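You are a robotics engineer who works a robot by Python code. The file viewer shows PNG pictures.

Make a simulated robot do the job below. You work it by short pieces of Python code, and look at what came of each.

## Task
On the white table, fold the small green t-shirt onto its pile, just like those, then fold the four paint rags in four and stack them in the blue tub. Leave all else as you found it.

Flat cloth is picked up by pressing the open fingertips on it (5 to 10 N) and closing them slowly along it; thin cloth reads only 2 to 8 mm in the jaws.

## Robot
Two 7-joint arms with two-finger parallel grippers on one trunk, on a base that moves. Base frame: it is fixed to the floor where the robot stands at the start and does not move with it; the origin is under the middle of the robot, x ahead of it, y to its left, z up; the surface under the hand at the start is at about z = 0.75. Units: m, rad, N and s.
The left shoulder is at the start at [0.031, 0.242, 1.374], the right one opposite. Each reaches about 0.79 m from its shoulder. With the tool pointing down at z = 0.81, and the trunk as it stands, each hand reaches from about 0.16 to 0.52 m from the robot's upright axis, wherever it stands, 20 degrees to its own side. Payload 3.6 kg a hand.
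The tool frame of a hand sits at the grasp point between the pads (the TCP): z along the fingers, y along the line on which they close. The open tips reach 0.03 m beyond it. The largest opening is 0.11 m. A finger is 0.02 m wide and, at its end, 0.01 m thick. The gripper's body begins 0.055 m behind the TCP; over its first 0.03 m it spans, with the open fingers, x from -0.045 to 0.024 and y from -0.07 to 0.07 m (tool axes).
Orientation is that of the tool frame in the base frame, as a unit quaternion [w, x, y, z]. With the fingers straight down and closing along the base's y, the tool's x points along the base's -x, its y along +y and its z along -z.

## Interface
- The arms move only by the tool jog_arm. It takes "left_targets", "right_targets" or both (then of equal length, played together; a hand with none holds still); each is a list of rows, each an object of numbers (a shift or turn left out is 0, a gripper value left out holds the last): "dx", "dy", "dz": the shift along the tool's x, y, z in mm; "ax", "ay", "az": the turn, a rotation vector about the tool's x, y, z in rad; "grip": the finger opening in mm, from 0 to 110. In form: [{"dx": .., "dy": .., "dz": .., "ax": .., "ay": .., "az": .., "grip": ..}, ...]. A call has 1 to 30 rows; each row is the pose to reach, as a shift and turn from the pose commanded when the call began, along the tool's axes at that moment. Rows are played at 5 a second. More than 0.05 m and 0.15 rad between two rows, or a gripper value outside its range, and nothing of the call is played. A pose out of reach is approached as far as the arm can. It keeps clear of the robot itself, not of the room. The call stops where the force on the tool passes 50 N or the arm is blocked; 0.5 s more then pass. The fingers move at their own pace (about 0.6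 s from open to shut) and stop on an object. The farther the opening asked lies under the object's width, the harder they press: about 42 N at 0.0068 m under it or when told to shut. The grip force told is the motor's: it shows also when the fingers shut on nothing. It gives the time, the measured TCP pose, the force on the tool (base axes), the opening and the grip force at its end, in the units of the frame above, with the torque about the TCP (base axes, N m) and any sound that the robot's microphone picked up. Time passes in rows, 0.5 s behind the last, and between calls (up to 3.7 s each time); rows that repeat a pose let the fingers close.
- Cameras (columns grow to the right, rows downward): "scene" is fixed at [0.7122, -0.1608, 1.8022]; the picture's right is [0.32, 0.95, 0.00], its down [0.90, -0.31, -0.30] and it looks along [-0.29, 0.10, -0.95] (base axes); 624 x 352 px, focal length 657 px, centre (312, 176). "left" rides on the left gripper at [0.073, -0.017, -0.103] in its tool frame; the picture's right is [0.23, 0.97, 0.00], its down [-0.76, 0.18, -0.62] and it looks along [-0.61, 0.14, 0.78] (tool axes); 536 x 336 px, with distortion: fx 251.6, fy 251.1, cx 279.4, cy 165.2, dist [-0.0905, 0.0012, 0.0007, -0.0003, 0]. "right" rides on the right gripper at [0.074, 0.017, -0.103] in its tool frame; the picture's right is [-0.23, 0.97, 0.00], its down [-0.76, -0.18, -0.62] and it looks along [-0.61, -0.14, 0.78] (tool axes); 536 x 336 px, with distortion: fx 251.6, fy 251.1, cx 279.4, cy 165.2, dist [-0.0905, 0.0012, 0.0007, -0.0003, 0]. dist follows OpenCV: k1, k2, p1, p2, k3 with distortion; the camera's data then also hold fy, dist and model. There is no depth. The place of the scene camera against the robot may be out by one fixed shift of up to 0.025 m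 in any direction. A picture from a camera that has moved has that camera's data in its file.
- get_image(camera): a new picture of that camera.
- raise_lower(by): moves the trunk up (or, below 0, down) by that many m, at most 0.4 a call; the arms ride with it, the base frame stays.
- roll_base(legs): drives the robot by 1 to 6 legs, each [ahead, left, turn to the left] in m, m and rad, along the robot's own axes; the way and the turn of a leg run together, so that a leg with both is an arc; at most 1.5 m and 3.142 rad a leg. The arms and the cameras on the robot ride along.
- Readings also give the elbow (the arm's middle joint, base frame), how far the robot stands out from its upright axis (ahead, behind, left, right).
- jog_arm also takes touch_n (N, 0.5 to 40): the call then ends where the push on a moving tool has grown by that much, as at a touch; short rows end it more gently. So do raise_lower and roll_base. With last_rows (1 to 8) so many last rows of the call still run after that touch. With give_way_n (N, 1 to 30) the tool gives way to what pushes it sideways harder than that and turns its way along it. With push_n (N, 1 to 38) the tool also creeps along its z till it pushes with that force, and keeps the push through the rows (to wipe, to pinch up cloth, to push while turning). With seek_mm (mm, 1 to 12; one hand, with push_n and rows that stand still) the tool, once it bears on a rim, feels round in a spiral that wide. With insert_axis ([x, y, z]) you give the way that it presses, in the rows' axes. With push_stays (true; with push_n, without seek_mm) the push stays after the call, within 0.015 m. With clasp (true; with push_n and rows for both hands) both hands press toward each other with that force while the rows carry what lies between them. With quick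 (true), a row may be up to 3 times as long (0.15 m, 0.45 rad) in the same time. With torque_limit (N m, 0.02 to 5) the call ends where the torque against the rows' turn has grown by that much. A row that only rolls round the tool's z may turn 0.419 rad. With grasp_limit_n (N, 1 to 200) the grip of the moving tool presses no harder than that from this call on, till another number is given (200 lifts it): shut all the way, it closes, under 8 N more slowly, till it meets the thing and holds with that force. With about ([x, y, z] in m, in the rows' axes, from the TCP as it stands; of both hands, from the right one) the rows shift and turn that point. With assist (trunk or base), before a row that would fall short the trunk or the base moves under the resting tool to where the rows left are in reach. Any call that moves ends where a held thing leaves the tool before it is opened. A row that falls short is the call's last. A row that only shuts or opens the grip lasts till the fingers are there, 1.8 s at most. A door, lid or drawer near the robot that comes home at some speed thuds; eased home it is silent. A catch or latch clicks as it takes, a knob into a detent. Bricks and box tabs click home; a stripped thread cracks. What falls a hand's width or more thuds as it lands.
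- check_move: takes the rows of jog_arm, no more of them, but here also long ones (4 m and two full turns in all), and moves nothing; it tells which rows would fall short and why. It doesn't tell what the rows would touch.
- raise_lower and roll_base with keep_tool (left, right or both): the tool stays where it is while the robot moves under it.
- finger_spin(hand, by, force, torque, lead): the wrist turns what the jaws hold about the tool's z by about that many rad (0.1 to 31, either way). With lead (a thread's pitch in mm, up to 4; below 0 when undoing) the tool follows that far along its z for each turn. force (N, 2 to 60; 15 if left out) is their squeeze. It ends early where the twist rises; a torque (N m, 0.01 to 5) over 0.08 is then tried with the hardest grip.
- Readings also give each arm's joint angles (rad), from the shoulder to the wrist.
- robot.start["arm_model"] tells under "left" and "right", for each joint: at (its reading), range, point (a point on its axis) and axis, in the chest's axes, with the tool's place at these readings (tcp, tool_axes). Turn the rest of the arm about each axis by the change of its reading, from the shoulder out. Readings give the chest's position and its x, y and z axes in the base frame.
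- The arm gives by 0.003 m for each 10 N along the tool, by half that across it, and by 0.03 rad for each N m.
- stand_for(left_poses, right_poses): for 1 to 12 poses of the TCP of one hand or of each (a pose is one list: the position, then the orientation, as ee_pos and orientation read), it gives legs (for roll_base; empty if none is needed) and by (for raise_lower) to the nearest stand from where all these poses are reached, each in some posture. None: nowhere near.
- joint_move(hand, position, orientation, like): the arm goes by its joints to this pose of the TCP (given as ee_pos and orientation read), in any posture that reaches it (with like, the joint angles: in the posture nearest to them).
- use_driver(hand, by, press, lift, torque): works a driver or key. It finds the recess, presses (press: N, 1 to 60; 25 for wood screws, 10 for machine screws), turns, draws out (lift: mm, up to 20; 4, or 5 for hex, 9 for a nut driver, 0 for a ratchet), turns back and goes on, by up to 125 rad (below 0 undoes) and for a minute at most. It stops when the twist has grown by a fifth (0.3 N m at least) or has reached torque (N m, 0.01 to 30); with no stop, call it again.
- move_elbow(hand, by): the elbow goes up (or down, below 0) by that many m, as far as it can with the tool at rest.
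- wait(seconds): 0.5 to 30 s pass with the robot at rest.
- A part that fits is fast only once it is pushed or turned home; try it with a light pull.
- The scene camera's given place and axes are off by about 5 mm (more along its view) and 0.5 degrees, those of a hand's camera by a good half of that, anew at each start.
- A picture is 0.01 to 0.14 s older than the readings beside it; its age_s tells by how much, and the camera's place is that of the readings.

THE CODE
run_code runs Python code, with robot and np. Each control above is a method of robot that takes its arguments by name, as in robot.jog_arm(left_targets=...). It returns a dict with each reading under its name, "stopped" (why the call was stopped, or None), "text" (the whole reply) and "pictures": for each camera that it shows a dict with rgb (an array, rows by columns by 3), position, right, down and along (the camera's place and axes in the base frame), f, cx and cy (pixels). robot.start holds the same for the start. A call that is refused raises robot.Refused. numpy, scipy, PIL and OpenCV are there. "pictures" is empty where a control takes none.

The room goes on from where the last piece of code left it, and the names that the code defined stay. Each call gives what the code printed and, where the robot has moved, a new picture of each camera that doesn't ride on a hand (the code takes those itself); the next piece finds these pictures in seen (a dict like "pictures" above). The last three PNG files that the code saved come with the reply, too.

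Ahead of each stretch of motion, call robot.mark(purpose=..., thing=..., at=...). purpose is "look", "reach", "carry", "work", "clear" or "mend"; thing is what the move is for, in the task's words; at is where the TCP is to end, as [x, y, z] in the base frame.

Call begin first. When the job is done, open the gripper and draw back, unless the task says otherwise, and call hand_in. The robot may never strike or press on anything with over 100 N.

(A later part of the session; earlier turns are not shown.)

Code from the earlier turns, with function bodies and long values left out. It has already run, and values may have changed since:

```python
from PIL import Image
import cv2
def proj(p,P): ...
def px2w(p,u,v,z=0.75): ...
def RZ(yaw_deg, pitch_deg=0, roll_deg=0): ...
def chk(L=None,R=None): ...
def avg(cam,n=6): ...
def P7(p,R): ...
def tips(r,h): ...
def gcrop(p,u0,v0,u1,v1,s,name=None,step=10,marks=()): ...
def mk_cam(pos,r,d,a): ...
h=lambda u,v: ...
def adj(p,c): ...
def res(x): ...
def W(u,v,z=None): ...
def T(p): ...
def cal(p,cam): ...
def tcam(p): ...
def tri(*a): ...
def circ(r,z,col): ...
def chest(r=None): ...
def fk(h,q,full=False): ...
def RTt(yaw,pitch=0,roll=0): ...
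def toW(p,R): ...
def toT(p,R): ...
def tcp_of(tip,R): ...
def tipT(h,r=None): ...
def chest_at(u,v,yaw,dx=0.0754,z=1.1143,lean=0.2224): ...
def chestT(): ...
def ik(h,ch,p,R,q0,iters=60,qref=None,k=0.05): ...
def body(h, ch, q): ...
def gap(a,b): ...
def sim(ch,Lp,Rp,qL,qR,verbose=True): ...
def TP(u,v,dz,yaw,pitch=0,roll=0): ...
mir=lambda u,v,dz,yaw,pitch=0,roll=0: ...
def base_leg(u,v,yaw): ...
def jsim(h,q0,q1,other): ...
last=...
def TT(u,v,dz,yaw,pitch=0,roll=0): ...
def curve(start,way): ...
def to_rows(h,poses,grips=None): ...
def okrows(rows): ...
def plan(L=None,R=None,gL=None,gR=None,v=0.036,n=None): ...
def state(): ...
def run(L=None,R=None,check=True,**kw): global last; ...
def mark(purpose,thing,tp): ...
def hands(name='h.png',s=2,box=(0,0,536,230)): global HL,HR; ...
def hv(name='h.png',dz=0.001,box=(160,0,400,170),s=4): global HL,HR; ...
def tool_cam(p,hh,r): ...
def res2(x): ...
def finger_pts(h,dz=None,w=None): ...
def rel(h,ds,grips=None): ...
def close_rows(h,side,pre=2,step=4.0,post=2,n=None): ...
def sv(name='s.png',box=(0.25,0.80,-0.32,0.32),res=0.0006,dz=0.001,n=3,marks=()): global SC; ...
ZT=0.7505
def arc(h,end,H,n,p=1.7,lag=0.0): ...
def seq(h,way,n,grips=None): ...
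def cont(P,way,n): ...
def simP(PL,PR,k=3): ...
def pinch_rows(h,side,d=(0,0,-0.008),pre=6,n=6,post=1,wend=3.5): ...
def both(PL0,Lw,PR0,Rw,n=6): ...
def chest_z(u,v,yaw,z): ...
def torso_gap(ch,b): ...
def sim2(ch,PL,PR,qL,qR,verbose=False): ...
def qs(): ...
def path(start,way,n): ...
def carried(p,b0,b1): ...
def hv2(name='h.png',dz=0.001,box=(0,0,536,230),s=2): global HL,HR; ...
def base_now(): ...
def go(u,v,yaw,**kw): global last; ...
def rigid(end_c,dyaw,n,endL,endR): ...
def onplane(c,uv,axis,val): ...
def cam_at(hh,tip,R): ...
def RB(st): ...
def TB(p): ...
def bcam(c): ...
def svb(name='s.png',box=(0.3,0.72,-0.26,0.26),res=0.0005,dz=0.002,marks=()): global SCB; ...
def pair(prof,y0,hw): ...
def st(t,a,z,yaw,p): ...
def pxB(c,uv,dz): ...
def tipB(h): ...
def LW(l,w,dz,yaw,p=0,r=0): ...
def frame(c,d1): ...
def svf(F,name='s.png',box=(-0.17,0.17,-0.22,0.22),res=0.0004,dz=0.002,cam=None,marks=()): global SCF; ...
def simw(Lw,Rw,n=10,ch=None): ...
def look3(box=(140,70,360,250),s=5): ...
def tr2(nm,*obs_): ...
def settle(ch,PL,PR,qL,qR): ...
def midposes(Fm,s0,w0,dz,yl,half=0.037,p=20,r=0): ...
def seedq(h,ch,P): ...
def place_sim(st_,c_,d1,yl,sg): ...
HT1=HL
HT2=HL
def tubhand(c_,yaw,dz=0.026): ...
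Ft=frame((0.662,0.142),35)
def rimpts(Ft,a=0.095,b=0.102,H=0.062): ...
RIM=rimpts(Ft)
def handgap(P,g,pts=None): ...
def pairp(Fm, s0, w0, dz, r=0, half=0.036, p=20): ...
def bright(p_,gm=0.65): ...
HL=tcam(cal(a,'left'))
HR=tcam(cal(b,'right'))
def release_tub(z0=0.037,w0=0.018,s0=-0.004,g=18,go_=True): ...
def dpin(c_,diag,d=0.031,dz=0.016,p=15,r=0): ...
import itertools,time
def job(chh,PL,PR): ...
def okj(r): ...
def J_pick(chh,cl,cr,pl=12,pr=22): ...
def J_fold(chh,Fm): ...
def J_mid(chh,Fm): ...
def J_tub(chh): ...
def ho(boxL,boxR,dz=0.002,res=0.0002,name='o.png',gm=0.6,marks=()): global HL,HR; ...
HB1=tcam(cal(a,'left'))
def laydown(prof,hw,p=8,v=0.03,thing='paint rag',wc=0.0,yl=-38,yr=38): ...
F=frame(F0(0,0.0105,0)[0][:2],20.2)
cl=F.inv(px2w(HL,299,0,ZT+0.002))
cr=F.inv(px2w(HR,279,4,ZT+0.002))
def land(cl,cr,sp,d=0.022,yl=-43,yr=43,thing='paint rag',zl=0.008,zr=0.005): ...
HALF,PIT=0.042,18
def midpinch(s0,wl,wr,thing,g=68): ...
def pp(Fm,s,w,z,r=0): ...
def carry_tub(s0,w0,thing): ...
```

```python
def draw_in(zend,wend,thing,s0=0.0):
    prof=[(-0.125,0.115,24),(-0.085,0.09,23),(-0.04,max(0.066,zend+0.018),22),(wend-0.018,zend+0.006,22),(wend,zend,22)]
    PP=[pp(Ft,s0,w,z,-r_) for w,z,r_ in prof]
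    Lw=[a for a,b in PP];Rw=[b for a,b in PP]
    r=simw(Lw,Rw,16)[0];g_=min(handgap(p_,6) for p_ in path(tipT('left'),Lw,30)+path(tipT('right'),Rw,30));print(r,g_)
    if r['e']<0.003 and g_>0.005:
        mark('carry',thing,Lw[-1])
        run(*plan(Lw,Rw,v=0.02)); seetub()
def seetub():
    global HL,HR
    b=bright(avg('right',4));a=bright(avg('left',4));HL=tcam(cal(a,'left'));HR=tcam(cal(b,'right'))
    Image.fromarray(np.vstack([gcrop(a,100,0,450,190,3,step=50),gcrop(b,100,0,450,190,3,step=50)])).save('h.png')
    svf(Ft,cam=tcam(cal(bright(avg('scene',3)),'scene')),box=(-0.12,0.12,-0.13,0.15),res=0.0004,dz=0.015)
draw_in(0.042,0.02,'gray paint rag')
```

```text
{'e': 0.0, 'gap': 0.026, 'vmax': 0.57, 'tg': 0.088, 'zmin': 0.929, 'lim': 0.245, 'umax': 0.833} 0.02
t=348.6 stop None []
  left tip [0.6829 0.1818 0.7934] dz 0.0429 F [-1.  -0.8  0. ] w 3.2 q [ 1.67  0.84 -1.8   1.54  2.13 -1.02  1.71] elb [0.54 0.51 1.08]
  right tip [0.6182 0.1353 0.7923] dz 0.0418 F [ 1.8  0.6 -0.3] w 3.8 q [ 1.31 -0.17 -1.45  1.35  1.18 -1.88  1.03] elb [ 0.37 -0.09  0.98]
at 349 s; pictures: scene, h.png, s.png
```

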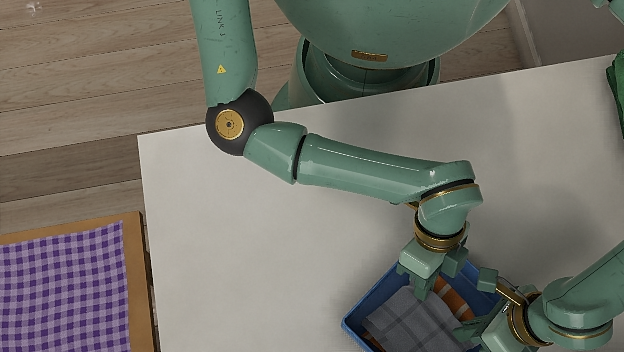

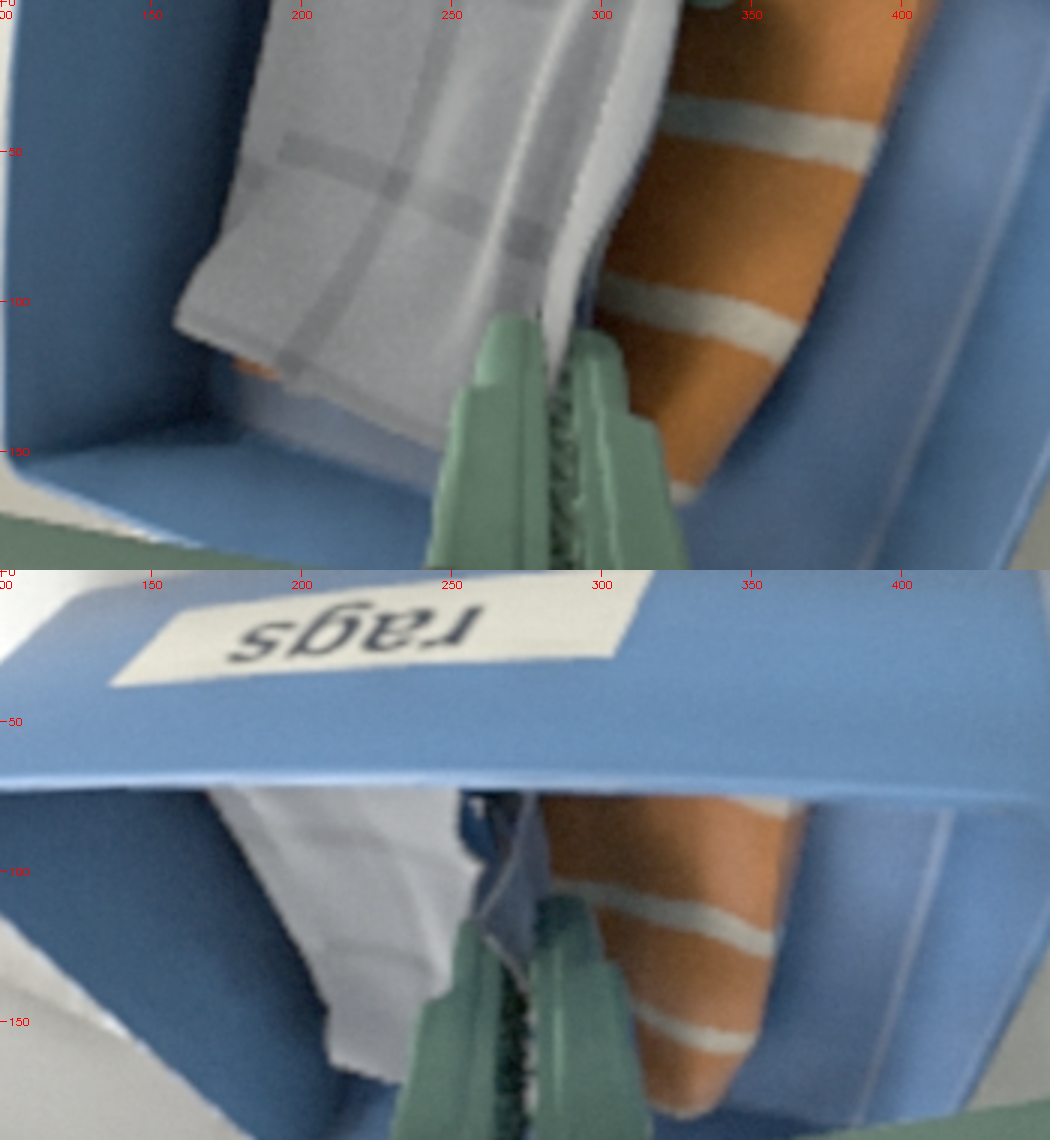

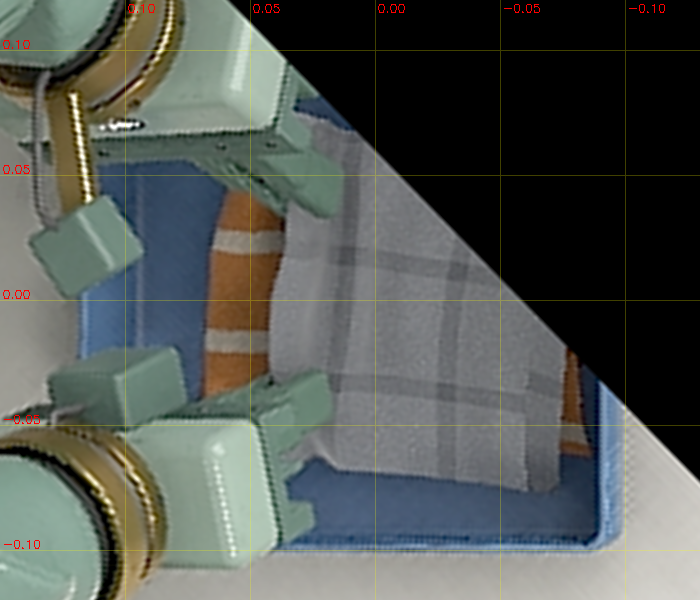

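```python
def release_tub(z0,w0,thing,s0=0.0,g=18):
    prof=[(w0,z0,22),(w0+0.002,z0-0.002,22),(w0+0.008,z0-0.001,23),(w0+0.017,z0+0.003,25),(w0+0.027,z0+0.010,27),(w0+0.035,z0+0.022,28),(w0+0.04,z0+0.043,26),(w0+0.04,z0+0.072,20)]
    PP=[pp(Ft,s0,w,z,-r_) for w,z,r_ in prof]
    PL=[a for a,b in PP];PR=[b for a,b in PP]
    gs=[min(handgap(a,g),handgap(b,g)) for a,b in PP];r=sim2(chestT(),PL,PR,*qs())[0];print(gs,r)
    if min(gs)>0.004 and r['e']<0.003:
        mark('clear',thing,PL[-1])
        G=[g]*len(PL);run(to_rows('left',PL,G),to_rows('right',PR,G));seetub()
release_tub(0.042,0.02,'gray paint rag')
```

```text
[0.02, 0.019, 0.021, 0.013, 0.012, 0.012, 0.024, 0.046] {'e': 0.0, 'gap': 0.026, 'vmax': 0.622, 'tg': 0.074, 'zmin': 0.925, 'lim': 0.155, 'umax': 0.745}
t=350.7 stop None []
  left tip [0.6614 0.2145 0.8647] dz 0.1142 F [ 0.8  0.2 -0.2] w 18.2 q [ 1.83  0.98 -1.79  1.73  2.2  -1.21  1.86] elb [0.52 0.55 1.12]
  right tip [0.5948 0.1683 0.8644] dz 0.1139 F [ 0.  -0.1 -0.1] w 17.9 q [ 1.39 -0.23 -1.35  1.45  1.41 -2.14  1.21] elb [ 0.38 -0.07  1.  ]
at 351 s; pictures: scene, h.png, s.png
```

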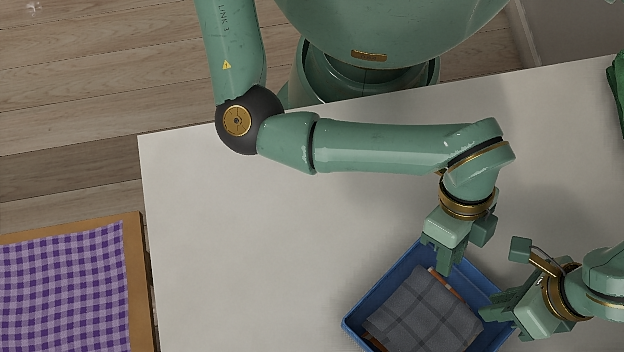

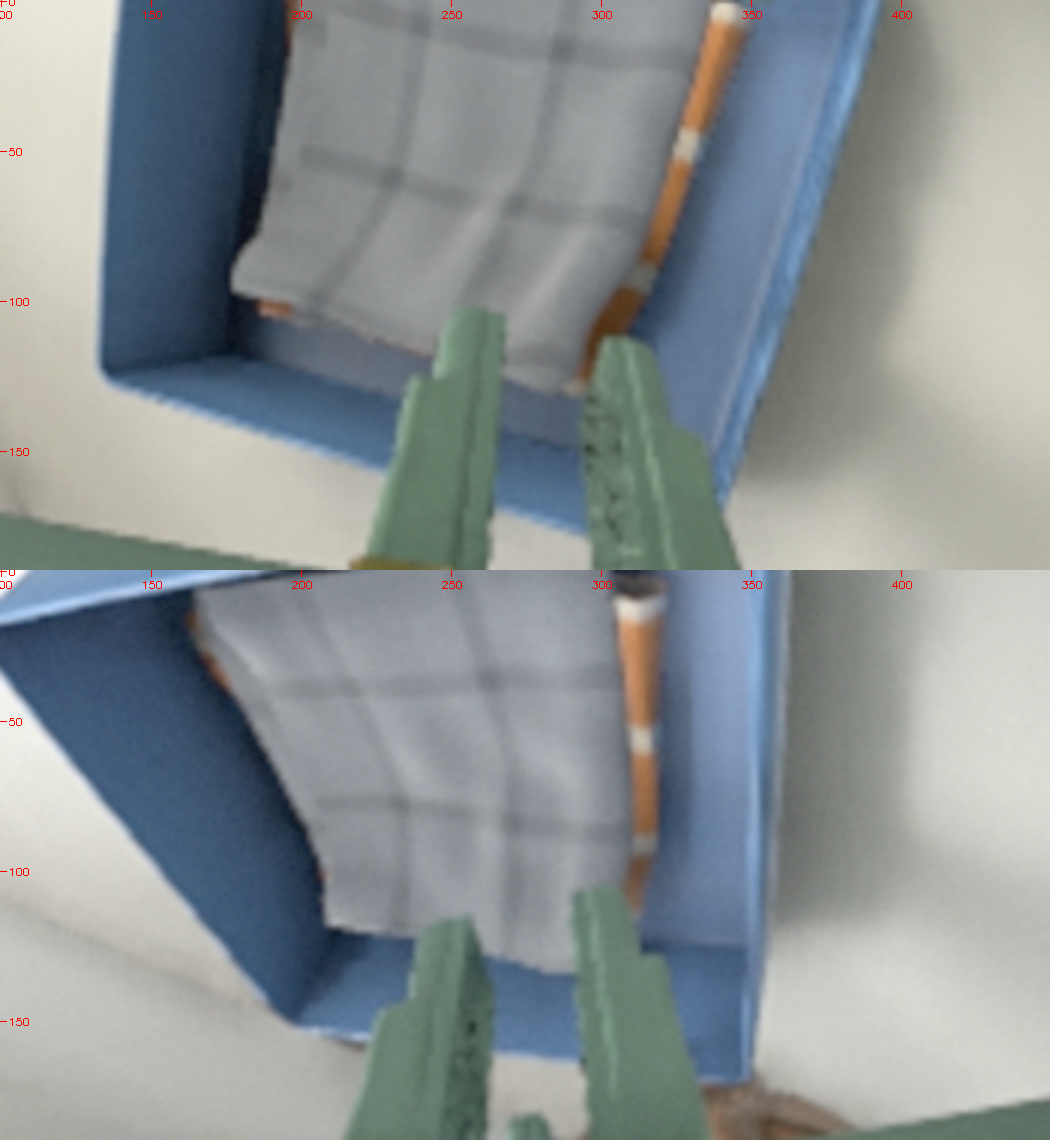

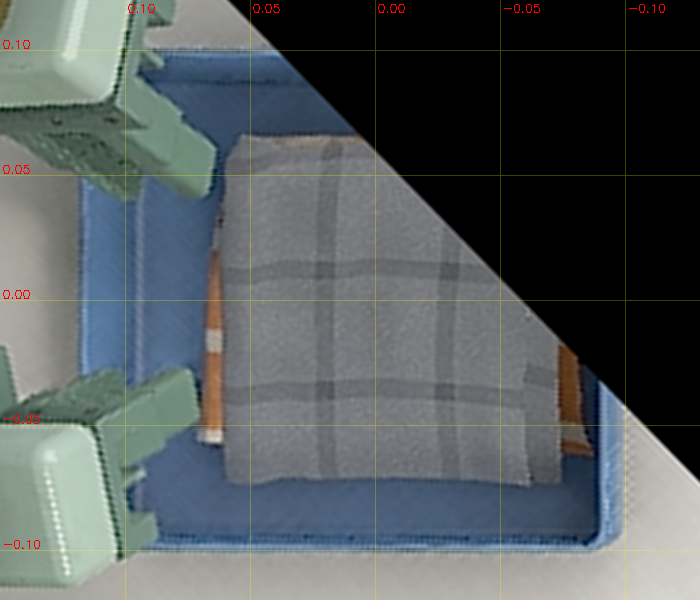

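```python
print(onplane if 0 else '', [px2w(HB1,x,y,ZT+0.002)[:2].round(3) for x,y in[(373,89)]])
res_=[]
for st_ in itertools.product((0.09,0.115),(0.22,0.26,0.30),(-6,0,6,12)):
    chh=chest_z(*st_,1.116)
    for yl,pl_,yr,pr_ in((-40,22,42,22),(-30,25,38,25)):
        hl=dpin((0.765,0.46),-45,0.033,dz=0);hl=(hl[0],RZ(yl,pl_));hr=dpin((0.755,0.31),45,0.033,dz=0);hr=(hr[0],RZ(yr,pr_))
        r=job(chh,[hl],[hr]);q1=seedq('left',chh,hl);q2=seedq('right',chh,hr)
        print(st_,yl,'OK' if okj(r) else '--',r['e'],r['vmax'],r['lim'],r['gap'],'j4',q1[3].round(2),q2[3].round(2),'rim',handgap(hr,38))
```

```text
[array([0.767, 0.46 ])]
(0.09, 0.22, -6) -40 -- 0.097 0.656 0.0 0.125 j4 1.11 0.14 rim 0.001
(0.09, 0.22, -6) -30 -- 0.113 0.674 0.0 0.138 j4 1.22 0.07 rim -0.002
(0.09, 0.22, 0) -40 -- 0.054 0.642 0.0 0.088 j4 0.91 0.04 rim 0.001
(0.09, 0.22, 0) -30 -- 0.021 0.658 0.0 0.038 j4 1.05 0.18 rim -0.002
(0.09, 0.22, 6) -40 -- 0.002 0.604 0.123 0.029 j4 0.63 0.25 rim 0.001
(0.09, 0.22, 6) -30 OK 0.0 0.63 0.241 0.02 j4 0.82 0.51 rim -0.002
(0.09, 0.22, 12) -40 -- 0.014 0.556 0.251 0.026 j4 0.29 0.76 rim 0.001
(0.09, 0.22, 12) -30 OK 0.0 0.575 0.397 0.02 j4 0.43 0.86 rim -0.002
(0.09, 0.26, -6) -40 -- 0.081 0.684 0.0 0.115 j4 1.12 0.03 rim 0.001
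(0.09, 0.26, -6) -30 -- 0.067 0.695 0.0 0.1 j4 1.22 0.05 rim -0.002
(0.09, 0.26, 0) -40 -- 0.012 0.659 0.166 0.035 j4 0.92 0.42 rim 0.001
(0.09, 0.26, 0) -30 -- 0.001 0.677 0.1 0.02 j4 1.05 0.29 rim -0.002
(0.09, 0.26, 6) -40 OK 0.0 0.624 0.373 0.028 j4 0.63 0.65 rim 0.001
(0.09, 0.26, 6) -30 OK 0.0 0.648 0.432 0.02 j4 0.82 0.78 rim -0.002
(0.09, 0.26, 12) -40 -- 0.014 0.584 0.311 0.027 j4 0.35 0.94 rim 0.001
(0.09, 0.26, 12) -30 OK 0.0 0.591 0.339 0.02 j4 0.41 1.03 rim -0.002
(0.09, 0.3, -6) -40 -- 0.024 0.701 0.0 0.041 j4 1.11 0.15 rim 0.001
(0.09, 0.3, -6) -30 -- 0.013 0.711 0.119 0.027 j4 1.21 0.41 rim -0.002
(0.09, 0.3, 0) -40 OK 0.0 0.678 0.242 0.028 j4 0.9 0.46 rim 0.001
(0.09, 0.3, 0) -30 OK 0.0 0.692 0.329 0.02 j4 1.03 0.65 rim -0.002
(0.09, 0.3, 6) -40 OK 0.0 0.636 0.474 0.028 j4 0.58 0.84 rim 0.001
(0.09, 0.3, 6) -30 OK 0.0 0.661 0.559 0.02 j4 0.78 0.94 rim -0.002
(0.09, 0.3, 12) -40 -- 0.016 0.616 0.0 0.028 j4 0.03 1.07 rim 0.001
(0.09, 0.3, 12) -30 OK 0.001 0.616 0.222 0.02 j4 0.3 1.15 rim -0.002
(0.115, 0.22, -6) -40 -- 0.096 0.685 0.0 0.137 j4 1.27 0.1 rim 0.001
(0.115, 0.22, -6) -30 -- 0.066 0.694 0.0 0.15 j4 1.37 0.03 rim -0.002
(0.115, 0.22, 0) -40 -- 0.012 0.67 0.0 0.077 j4 1.11 0.07 rim 0.001
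(0.115, 0.22, 0) -30 -- 0.0 0.681 0.064 0.02 j4 1.22 0.38 rim -0.002
(0.115, 0.22, 6) -40 OK 0.0 0.646 0.313 0.028 j4 0.91 0.69 rim 0.001
(0.115, 0.22, 6) -30 OK 0.0 0.661 0.365 0.02 j4 1.04 0.81 rim -0.002
(0.115, 0.22, 12) -40 OK 0.0 0.603 0.51 0.028 j4 0.61 0.97 rim 0.001
(0.115, 0.22, 12) -30 OK 0.0 0.63 0.58 0.02 j4 0.81 1.05 rim -0.002
(0.115, 0.26, -6) -40 -- 0.037 0.705 0.0 0.112 j4 1.28 0.04 rim 0.001
(0.115, 0.26, -6) -30 -- 0.007 0.713 0.0 0.063 j4 1.37 0.17 rim -0.002
(0.115, 0.26, 0) -40 OK 0.0 0.689 0.223 0.028 j4 1.12 0.58 rim 0.001
(0.115, 0.26, 0) -30 OK 0.0 0.7 0.287 0.02 j4 1.22 0.72 rim -0.002
(0.115, 0.26, 6) -40 OK 0.0 0.662 0.476 0.028 j4 0.91 0.9 rim 0.001
(0.115, 0.26, 6) -30 OK 0.0 0.679 0.514 0.02 j4 1.04 0.99 rim -0.002
(0.115, 0.26, 12) -40 OK 0.0 0.622 0.439 0.028 j4 0.6 1.12 rim 0.001
(0.115, 0.26, 12) -30 OK 0.0 0.648 0.526 0.02 j4 0.8 1.19 rim -0.002
(0.115, 0.3, -6) -40 -- 0.001 0.723 0.082 0.028 j4 1.27 0.35 rim 0.001
(0.115, 0.3, -6) -30 OK 0.0 0.73 0.189 0.02 j4 1.36 0.59 rim -0.002
(0.115, 0.3, 0) -40 OK 0.0 0.705 0.393 0.028 j4 1.1 0.8 rim 0.001
(0.115, 0.3, 0) -30 OK 0.0 0.716 0.438 0.02 j4 1.2 0.9 rim -0.002
(0.115, 0.3, 6) -40 OK 0.0 0.679 0.611 0.028 j4 0.88 1.04 rim 0.001
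(0.115, 0.3, 6) -30 OK 0.0 0.694 0.644 0.02 j4 1.01 1.12 rim -0.002
(0.115, 0.3, 12) -40 OK 0.0 0.633 0.348 0.028 j4 0.54 1.23 rim 0.001
(0.115, 0.3, 12) -30 OK 0.0 0.66 0.437 0.02 j4 0.76 1.3 rim -0.002
at 351 s; pictures: none, as the robot has not moved
```

```python
def handgap(P,g,pts=None,h=None):
    pts=RIM if pts is None else pts
    tip,R=P;X=R.inv().apply(pts-tip);g=g/2000
    cy={'right':(-0.005,0.04),'left':(-0.04,0.005),None:(-0.04,0.04)}[h]
    bx=[((-0.045,0.024),(-0.07,0.07),(-0.125,-0.085)),((0.05,0.095),cy,(-0.165,-0.122))]
    for s_ in(1,-1):
        for z0,z1,th in((-0.02,0,0.011),(-0.05,-0.02,0.018),(-0.085,-0.05,0.026)):
            bx.append(((-0.011,0.011),tuple(sorted((s_*g,s_*(g+th)))),(z0,z1)))
    d=1
    for b_ in bx:
        lo=np.array([k[0] for k in b_]);hi=np.array([k[1] for k in b_])
        d=min(d,np.linalg.norm(np.maximum(0,np.maximum(lo-X,X-hi)),axis=1).min())
    return round(float(d)-0.002,3)
def simkeep(b0,b1,tl_,tr_,n=6):
    qL,qR=qs();out=[]
    for i in range(1,n+1):
        st_=np.array(b0)*(1-i/n)+np.array(b1)*i/n;r,qL,qR=sim2(chest_z(*st_),[tl_],[tr_],qL,qR);out.append(r)
    return {k:(max if k in('e','vmax','umax') else min)(o[k] for o in out) for k in out[0]},qL,qR
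b0=base_now();S4=(0.108,0.275,6.5,b0[3])
r,qL,qR=simkeep(b0,S4,tipT('left'),tipT('right'));print(r,qL.round(2),qR.round(2))
hl=dpin((0.767,0.46),-43,0.033,p=20,dz=0.10);hr=dpin((0.755,0.31),43,0.033,p=19,dz=0.10)
low=lambda h_:(h_[0]-[0,0,0.1],h_[1])
PL=path(tipT('left'),[hl],14)+[low(hl)];PR=path(tipT('right'),[hr],14)+[low(hr)]
r=sim2(chest_z(*S4),PL,PR,qL,qR);print(r,handgap(low(hr),38,h='right'))
```

```text
{'e': 0.0, 'gap': 0.026, 'vmax': 0.609, 'tg': 0.103, 'zmin': 0.958, 'lim': 0.255, 'umax': 0.725} [ 1.75 -0.02 -1.7   1.05  2.32 -1.32  1.78] [ 1.46  0.68 -1.42  2.26  1.7  -2.26  1.73]
({'e': 0.0, 'gap': 0.015, 'vmax': 0.669, 'tg': 0.117, 'zmin': 0.907, 'lim': 0.321, 'umax': 0.826}, array([ 1.49985221,  0.15222328, -1.5284894 ,  0.6770874 ,  1.84774616,
       -1.19645473, -0.04574786]), array([ 1.32045112,  0.02963666, -1.11086319,  0.81483072,  1.33117944,
       -1.43191378,  0.46043245])) 0.02
at 351 s; pictures: none, as the robot has not moved
```

```python
mark('reach','brown paint rag',hl)
go(*S4[:3],keep_tool='both')
Lw=[TT(0.735,0.34,0.125,12,-8,-12),hl];Rw=[TT(0.645,0.205,0.125,37,19,-12),hr]
r=simw(Lw,Rw,14);print(r)
if r[0]['gap']>0.02 and r[0]['e']<0.002:
    run(*plan(Lw,Rw,gL=38,gR=38,v=0.034));hv2(dz=0.002,box=(60,0,476,200));ho((0.73,0.85,0.38,0.50),(0.72,0.84,0.27,0.39))
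```

```text
leg [0.019 0.09  0.461] stop None base [0.103 0.278 6.868 1.118]
  left tip [0.6614 0.2142 0.8642] dz 0.1137 F [ 0.6  0.2 -0.3] w 18.2 q [ 1.76 -0.02 -1.72  1.06  2.33 -1.3   1.78] elb [0.49 0.53 1.1 ]
  right tip [0.5948 0.1685 0.8641] dz 0.1136 F [ 0.2 -0.2 -0.1] w 17.9 q [ 1.39  0.69 -1.34  2.27  1.72 -2.34  1.74] elb [ 0.49 -0.1   1.02]
({'e': 0.0, 'gap': 0.027, 'vmax': 0.672, 'tg': 0.101, 'zmin': 0.937, 'lim': 0.281, 'umax': 0.826}, [0.092, 0.109, 0.126, 0.142, 0.148, 0.15, 0.151, 0.15, 0.147, 0.141, 0.133, 0.124, 0.114, 0.106])
t=358.5 stop None []
  left tip [0.7912 0.4378 0.8504] dz 0.0999 F [ 0.2  0.1 -0.1] w 38.1 q [ 1.7   0.25 -1.6   0.91  1.99 -1.34  0.16] elb [0.48 0.61 1.09]
  right tip [0.7792 0.3327 0.8505] dz 0.1000 F [ 0.  -0.2 -0.1] w 38.1 q [ 1.42  0.09 -1.01  1.03  1.47 -1.75  0.67] elb [0.53 0.08 1.01]
at 359 s; pictures: scene, h.png, o.png
```

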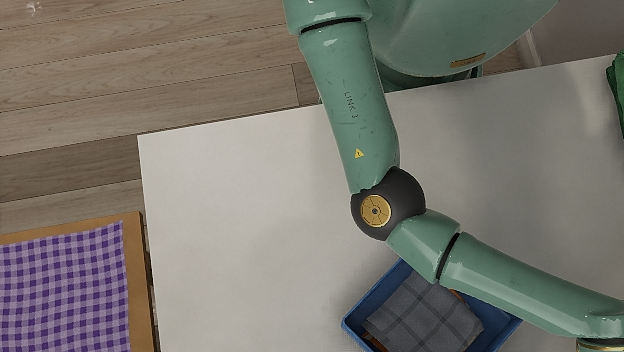

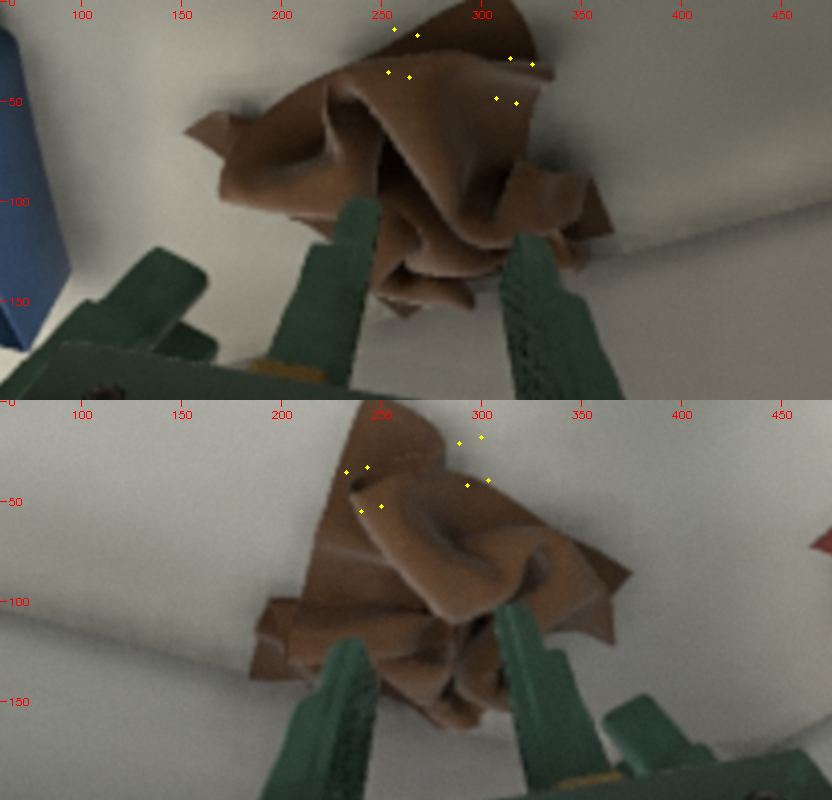

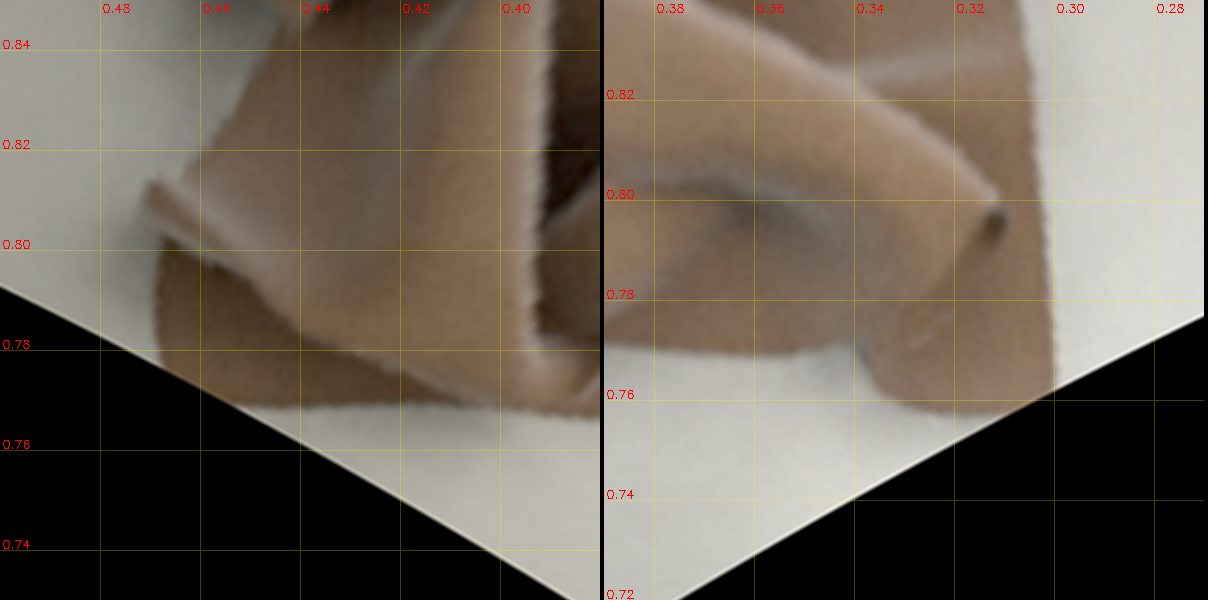

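```python
a=bright(avg('left',10),0.55);b=bright(avg('right',10),0.6);HB2=tcam(cal(a,'left'));HB3=tcam(cal(b,'right'))
Image.fromarray(gcrop(a,140,0,370,130,5,step=10)).save('a.png');Image.fromarray(gcrop(b,180,0,390,135,5,step=10)).save('b.png')
```

```text
at 359 s; pictures: a.png, b.png
```

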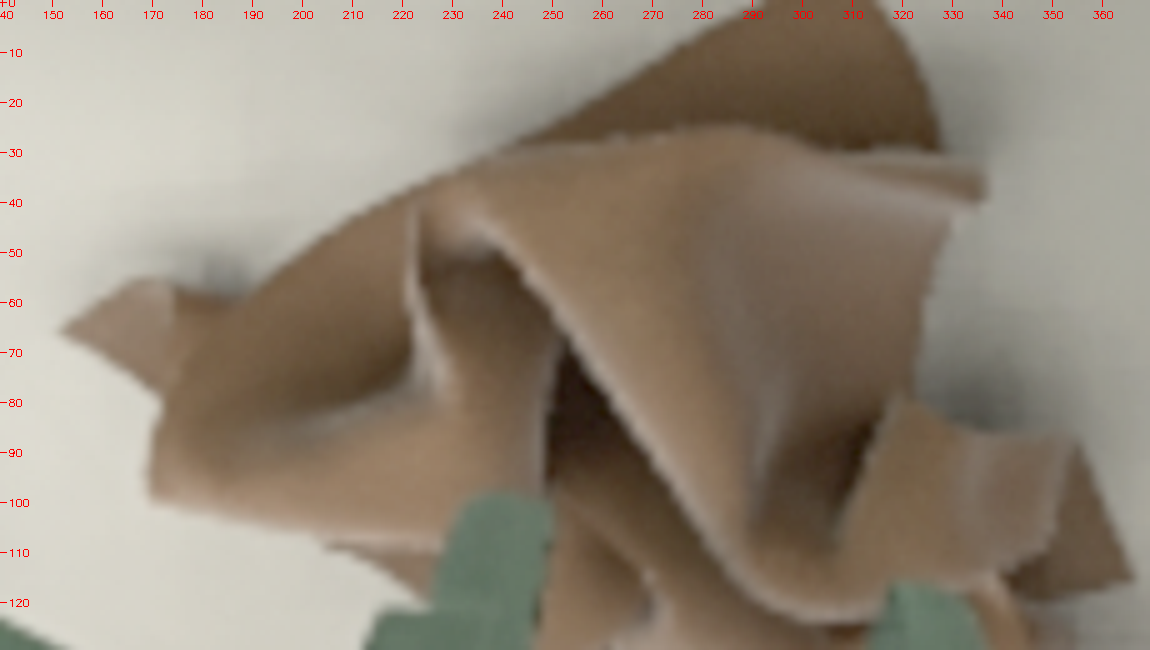

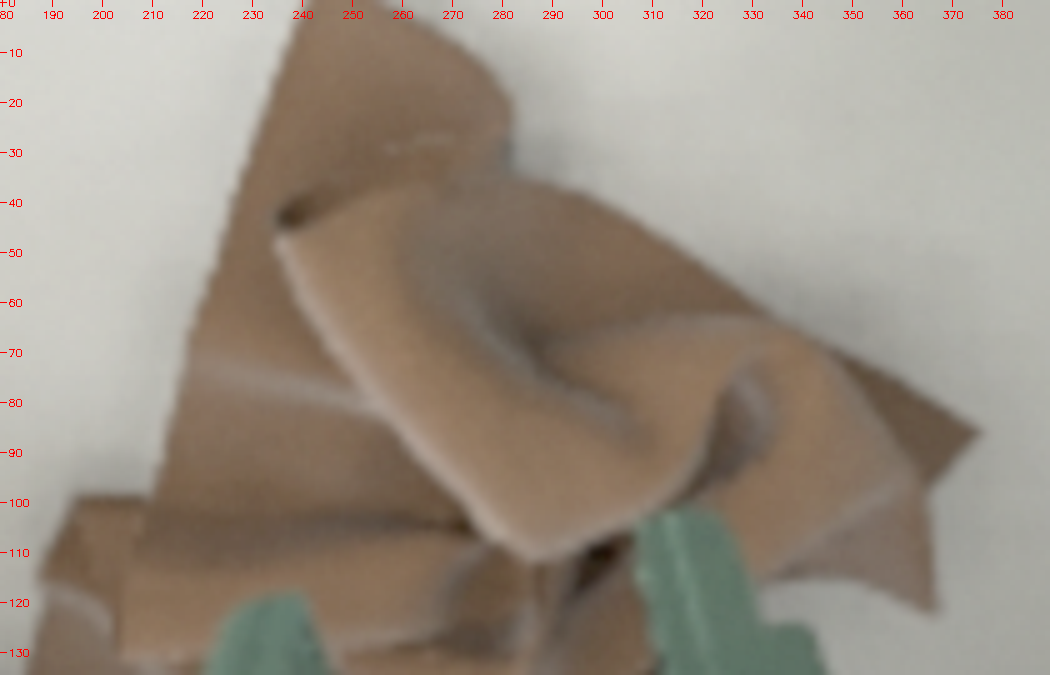

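```python
def t3(nm,*o):
    r=tri(*o);print(nm,r[0][:2].round(4),'dz',round(r[0][2]-ZT,4),np.round(r[1],4));return r[0]
t3('L pleat end',(HB2,337,37),(HT1,267,21),(HT2,218,48),(HB1,381,105))
t3('L pleat end LR',(HB2,337,37),(HB3,367,122))
t3('apex',(HB2,228,38),(HB3,328,66))
t3('R pleat end',(HB2,169,98),(HB3,235,46))
t3('R corner',(HB2,151,66),(HB1,310,108))
t3('R arch',(HB2,173,56),(HB3,282,21))
print('Lcorner by R',px2w(HB3,376,86,ZT+0.002),'Rcorner by L',px2w(HB2,151,66,ZT+0.002))
for z in(0.02,0.03,0.04): print(z,[px2w(HB2,x,y,ZT+z)[:2].round(3) for x,y in[(337,33),(305,30),(287,25),(245,29)]])
```

```text
L pleat end [0.8106 0.4719] dz 0.0063 [0.0011 0.001  0.0033 0.0028]
L pleat end LR [0.806  0.4731] dz 0.0158 [0.0019 0.0019]
apex [0.7722 0.3919] dz 0.0059 [0.0036 0.0036]
R pleat end [0.7848 0.3065] dz 0.0223 [0.0022 0.0022]
R corner [0.7446 0.3373] dz 0.0345 [0.0002 0.0002]
R arch [0.7592 0.3344] dz 0.0038 [0.0019 0.0019]
Lcorner by R [0.7726217  0.45562699 0.7525    ] Rcorner by L [0.75400606 0.30450111 0.7525    ]
0.02 [array([0.798, 0.475]), array([0.786, 0.455]), array([0.776, 0.446]), array([0.764, 0.417])]
0.03 [array([0.793, 0.477]), array([0.781, 0.458]), array([0.772, 0.449]), array([0.76 , 0.422])]
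0.04 [array([0.787, 0.478]), array([0.776, 0.461]), array([0.767, 0.452]), array([0.756, 0.426])]
at 359 s; pictures: none, as the robot has not moved
```

```python
hl=dpin((0.768,0.467),-43,0.022,p=20,dz=0.04);hr=dpin((0.757,0.299),43,0.022,p=19,dz=0.04)
mark('reach','brown paint rag',hl)
run(*plan([hl],[hr],v=0.025))
a=bright(avg('left',10),0.55);b=bright(avg('right',10),0.55);HB4=tcam(cal(a,'left'));HB5=tcam(cal(b,'right'))
Image.fromarray(gcrop(a,150,20,380,170,5,step=10)).save('a.png');Image.fromarray(gcrop(b,180,20,410,170,5,step=10)).save('b.png')
```

```text
t=359.5 stop None []
  left tip [0.7832 0.4517 0.7895] dz 0.0390 F [ 0.5  0.1 -0.2] w 38.1 q [ 1.59  0.27 -1.6   0.9   1.9  -1.24  0.08] elb [0.47 0.62 1.05]
  right tip [0.7731 0.3141 0.7904] dz 0.0399 F [ 0.  -0.2 -0.2] w 38.1 q [ 1.3   0.14 -1.03  1.06  1.38 -1.63  0.59] elb [0.51 0.06 0.98]
at 360 s; pictures: scene, a.png, b.png
```

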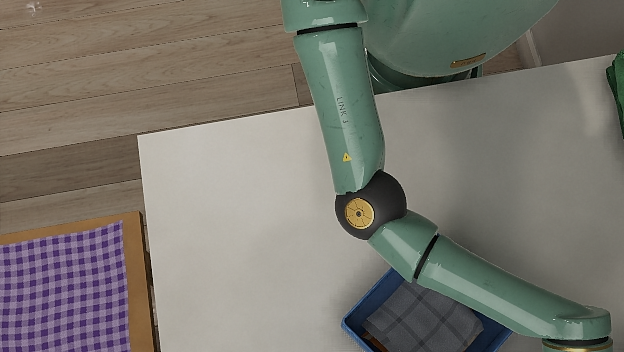

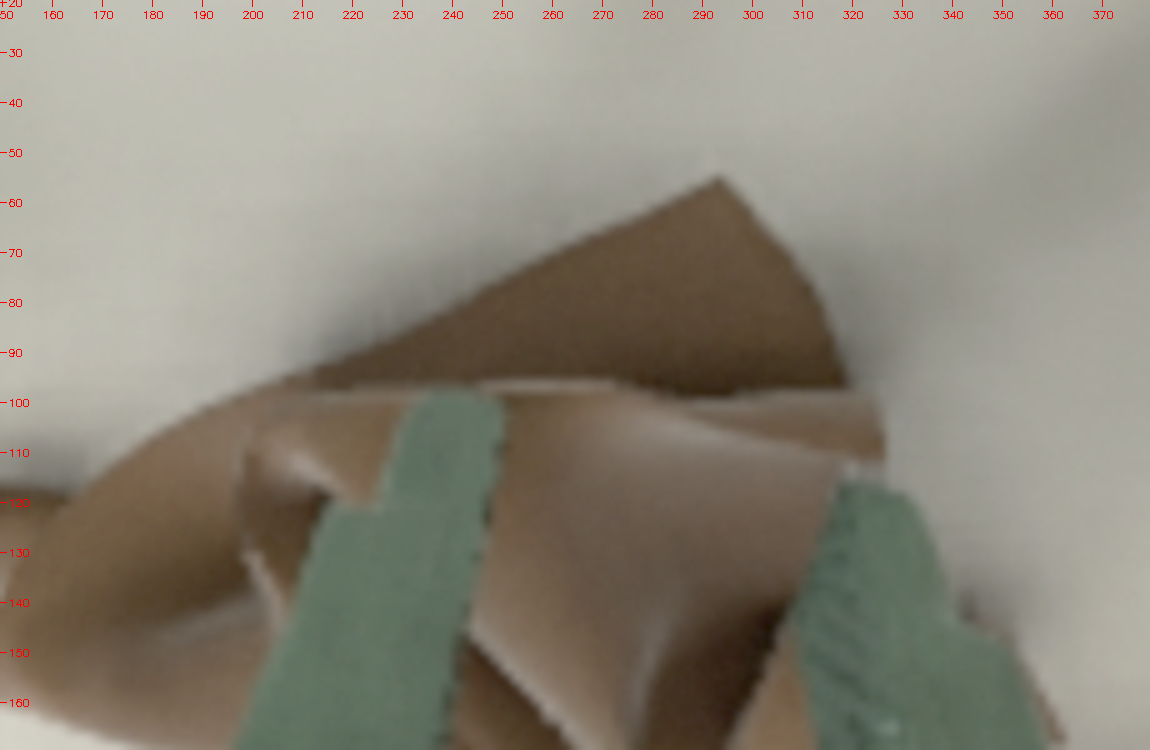

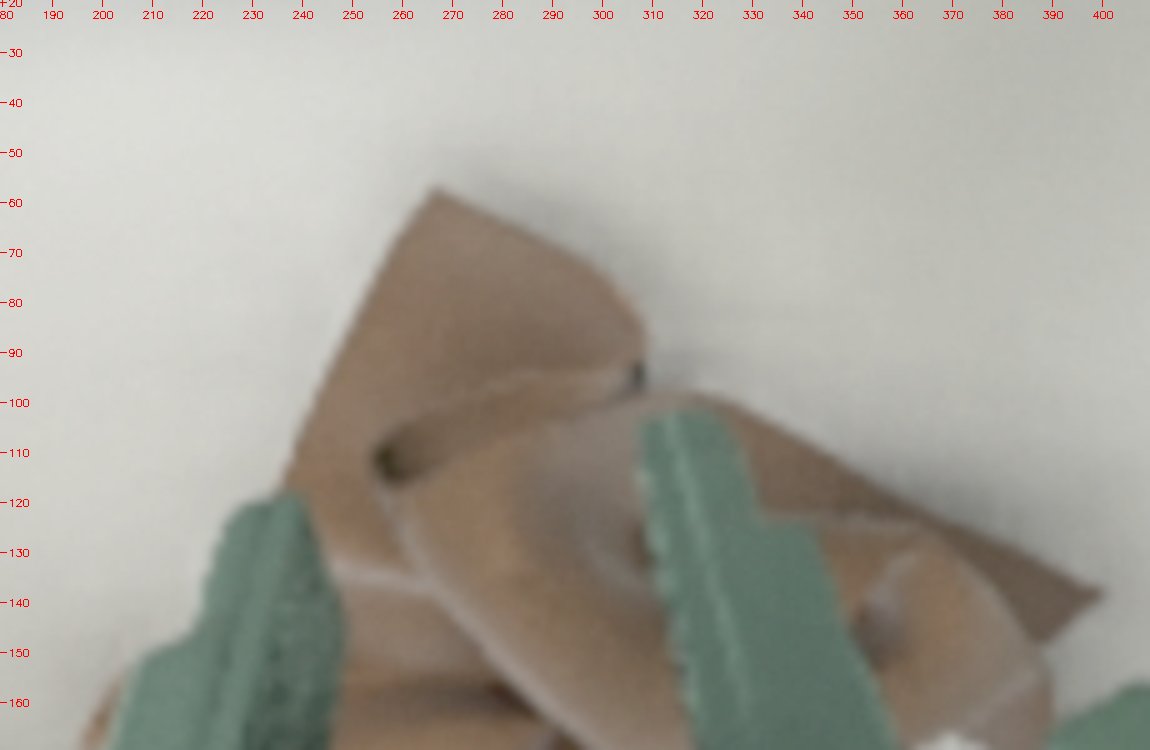

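```python
cL=px2w(HB4,293.5,55,ZT+0.002);cR=px2w(HB5,267,57,ZT+0.002);print(cL,cR)
def dg(X,c_,a_):
    a_=np.radians(a_);d=X[:2]-c_[:2];print('    along %.4f lateral %.4f'%(d@[np.cos(a_),np.sin(a_)],d@[-np.sin(a_),np.cos(a_)]))
dg(t3('L pleat end',(HB2,337,39),(HB4,326,111)),cL,-43)
dg(t3('L pleat end low',(HB2,335,32),(HB4,323,99)),cL,-43)
dg(t3('L pleat mid',(HB2,290,26),(HB4,274,97)),cL,-43)
dg(t3('L apex',(HB2,223,38),(HB4,200,108)),cL,-43)
dg(t3('R pleat end',(HB3,235,44),(HB5,255,113)),cR,43)
dg(t3('R notch',(HB3,282,33),(HB5,308,96)),cR,43)
dg(t3('R arch',(HB3,282,21),(HB5,309,86)),cR,43)
dg(t3('R pleat top',(HB3,262,37),(HB5,283,105)),cR,43)
```

```text
[0.76781793 0.46748271 0.7525    ] [0.75624391 0.29976885 0.7525    ]
L pleat end [0.8016 0.4738] dz 0.0222 [0. 0.]
    along 0.0204 lateral 0.0277
L pleat end low [0.8023 0.4722] dz 0.0098 [0.0005 0.0005]
    along 0.0220 lateral 0.0270
L pleat mid [0.7795 0.447 ] dz 0.0173 [0.0007 0.0007]
    along 0.0226 lateral -0.0070
L apex [0.7623 0.3978] dz 0.0197 [0.001 0.001]
    along 0.0435 lateral -0.0548
R pleat end [0.7871 0.3065] dz 0.0198 [0. 0.]
    along 0.0272 lateral -0.0161
R notch [0.7692 0.3397] dz 0.0043 [0.0004 0.0004]
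    along 0.0367 lateral 0.0203
R arch [0.76   0.3337] dz 0.0065 [0.0002 0.0002]
    along 0.0259 lateral 0.0222
R pleat top [0.7759 0.3232] dz 0.0145 [0.0009 0.0009]
    along 0.0303 lateral 0.0037
at 360 s; pictures: none, as the robot has not moved
```

```python
Lw=[dpin(cL,-43,0.008,0.026,12),dpin(cL,-43,0.006,0.012,10),dpin(cL,-43,0.014,0.0075,10),dpin(cL,-43,0.029,0.007,10)]
Rw=[dpin(cR,43,0.010,0.026,13),dpin(cR,43,0.009,0.011,11),dpin(cR,43,0.016,0.006,11),dpin(cR,43,0.027,0.005,11)]
PL=[Lw[0],Lw[1],Lw[2],dpin(cL,-43,0.022,0.007,10),Lw[3]];PR=[Rw[0],Rw[1],Rw[2],dpin(cR,43,0.022,0.005,11),Rw[3]]
r=sim2(chestT(),PL,PR,*qs());print(r)
if r[0]['e']<0.002 and r[0]['gap']>0.012:
    run(to_rows('left',PL),to_rows('right',PR))
    a=bright(avg('left',6),0.55);b=bright(avg('right',6),0.55)
    Image.fromarray(np.vstack([gcrop(a,170,50,390,180,4,step=20),gcrop(b,170,50,390,180,4,step=20)])).save('a.png')
```

```text
({'e': 0.002, 'gap': 0.029, 'vmax': 0.653, 'tg': 0.102, 'zmin': 0.921, 'lim': 0.206, 'umax': 0.835}, array([ 1.55180809, -0.0877983 , -1.58312561,  0.24085497,  1.99942346,
       -1.40702419, -0.15390312]), array([ 1.36651883, -0.03468946, -1.05521441,  0.66815528,  1.3899502 ,
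       -1.60368995,  0.4422643 ]))
at 360 s; pictures: none, as the robot has not moved
```

```python
PL=[dpin(cL,-43,d,z,15) for d,z in((0.008,0.026),(0.006,0.012),(0.014,0.0075),(0.022,0.007),(0.029,0.007))]
PR=[dpin(cR,43,d,z,12) for d,z in((0.010,0.026),(0.009,0.011),(0.016,0.006),(0.022,0.005),(0.027,0.005))]
r=sim2(chestT(),PL,PR,*qs());print(r)
if r[0]['e']<0.002 and r[0]['gap']>0.012:
    run(to_rows('left',PL),to_rows('right',PR))
    a=bright(avg('left',6),0.55);b=bright(avg('right',6),0.55)
    Image.fromarray(np.vstack([gcrop(a,170,50,390,180,4,step=20),gcrop(b,170,50,390,180,4,step=20)])).save('a.png')
```

```text
({'e': 0.0, 'gap': 0.036, 'vmax': 0.67, 'tg': 0.112, 'zmin': 0.92, 'lim': 0.387, 'umax': 0.831}, array([ 1.54600476,  0.09326692, -1.59579724,  0.57683467,  1.94296035,
       -1.2957459 , -0.04179442]), array([ 1.3526876 , -0.01444723, -1.052966  ,  0.71242712,  1.38075548,
       -1.59696911,  0.45544312]))
t=361.1 stop None []
  left tip [0.7895 0.4479 0.7585] dz 0.0080 F [ 0.2  0.4 -0.1] w 38.1 q [ 1.54  0.1  -1.58  0.58  1.94 -1.3  -0.04] elb [0.48 0.57 1.04]
  right tip [0.7758 0.3185 0.7555] dz 0.0050 F [-0.1 -0.2  0.1] w 38.1 q [ 1.35 -0.01 -1.04  0.72  1.38 -1.6   0.46] elb [0.51 0.11 0.99]
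at 361 s; pictures: scene, a.png
```

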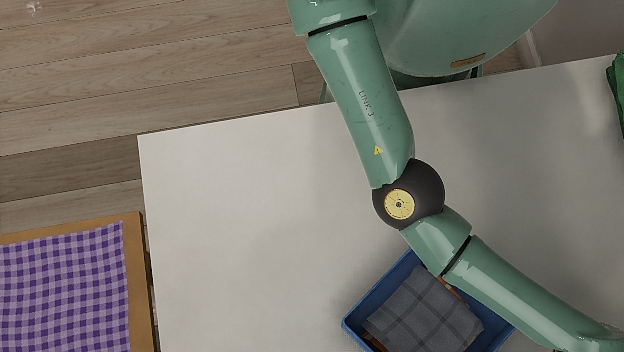

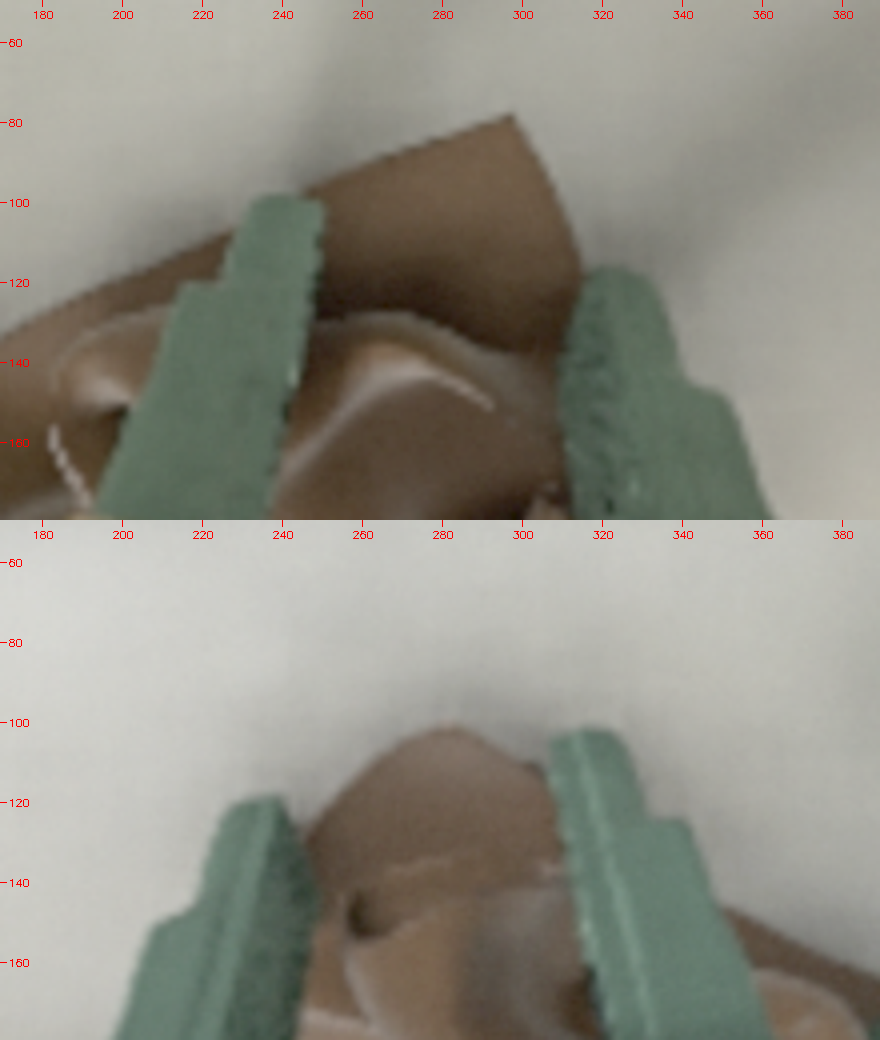

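```python
HL=tcam(cal(a,'left'));HR=tcam(cal(b,'right'))
def intool(h,c_,px,z):
    tp_,Rq=tipT(h);X=px2w(c_,*px,ZT+z);f_=-Rq.apply([1,0,0])[:2];f_/=np.linalg.norm(f_);d=X[:2]-tp_[:2]
    return (round(float(d@f_),4),round(float(d@[-f_[1],f_[0]]),4))
print('L corner',intool('left',HL,(297,78),0.002),'pleat',[intool('left',HL,p_,0.014) for p_ in((250,129),(268,128),(300,138))])
print('R corner',intool('right',HR,(281,100),0.002),'edge',intool('right',HR,(246,128),0.002),intool('right',HR,(305,110),0.005),'pleat',intool('right',HR,(258,148),0.02),intool('right',HR,(283,134),0.006),intool('right',HR,(309,138),0.005),intool('right',HR,(283,144),0.0145))
```

```text
L corner (-0.0293, 0.0027) pleat [(0.0027, -0.0163), (-0.001, -0.0064), (0.0018, 0.0134)]
R corner (-0.0158, 0.0058) edge (-0.0013, -0.0195) (-0.0078, 0.0178) pleat (-0.0002, -0.0121) (0.0062, 0.0019) (0.015, 0.017) (0.0061, 0.0014)
at 361 s; pictures: none, as the robot has not moved
```

```python
def padov(h,p_,c_,box=(200,60,360,180),s=6):
    im_=gcrop(p_,*box,s,step=20);tp_,Rq=tipT(h);g=last[h+'_gripper_width']/2
    for sy in(1,-1):
        Pp=np.array([tp_+Rq.apply([x,sy*g,z]) for x,z in((0.01,-0.025),(0.01,0),(-0.01,0),(-0.01,-0.025))])
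        q=((np.array(proj(c_,Pp))-box[:2]+0.5)*s).astype(np.int32);cv2.polylines(im_,[q],False,(255,255,0),1)
    for z,col in((0,(0,255,255)),(-0.01,(255,0,255))):
        Pp=np.array([tp_+Rq.apply([-0.01,sy*g,z]) for sy in(1,-1)]);q=((np.array(proj(c_,Pp))-box[:2]+0.5)*s).astype(np.int32);cv2.polylines(im_,[q],False,col,1)
    return im_
Image.fromarray(np.vstack([padov('left',a,HL),padov('right',b,HR)])).save('a.png')
for pt in(0,4,8):
    print(pt,chk(None,to_rows('right',[dpin(cR,43,0.021,0.004,pt)])))
```

```text
0 right hand would fall short: row 1 (row 1: the arm is stretched; short by 0.001 m and 0.087 rad; the last pose is in reach with the trunk moved by -0.15 m; with assist the robot looks for a place from which the rows are in reach)
4 every row is in reach
8 every row is in reach
at 361 s; pictures: scene, a.png
```

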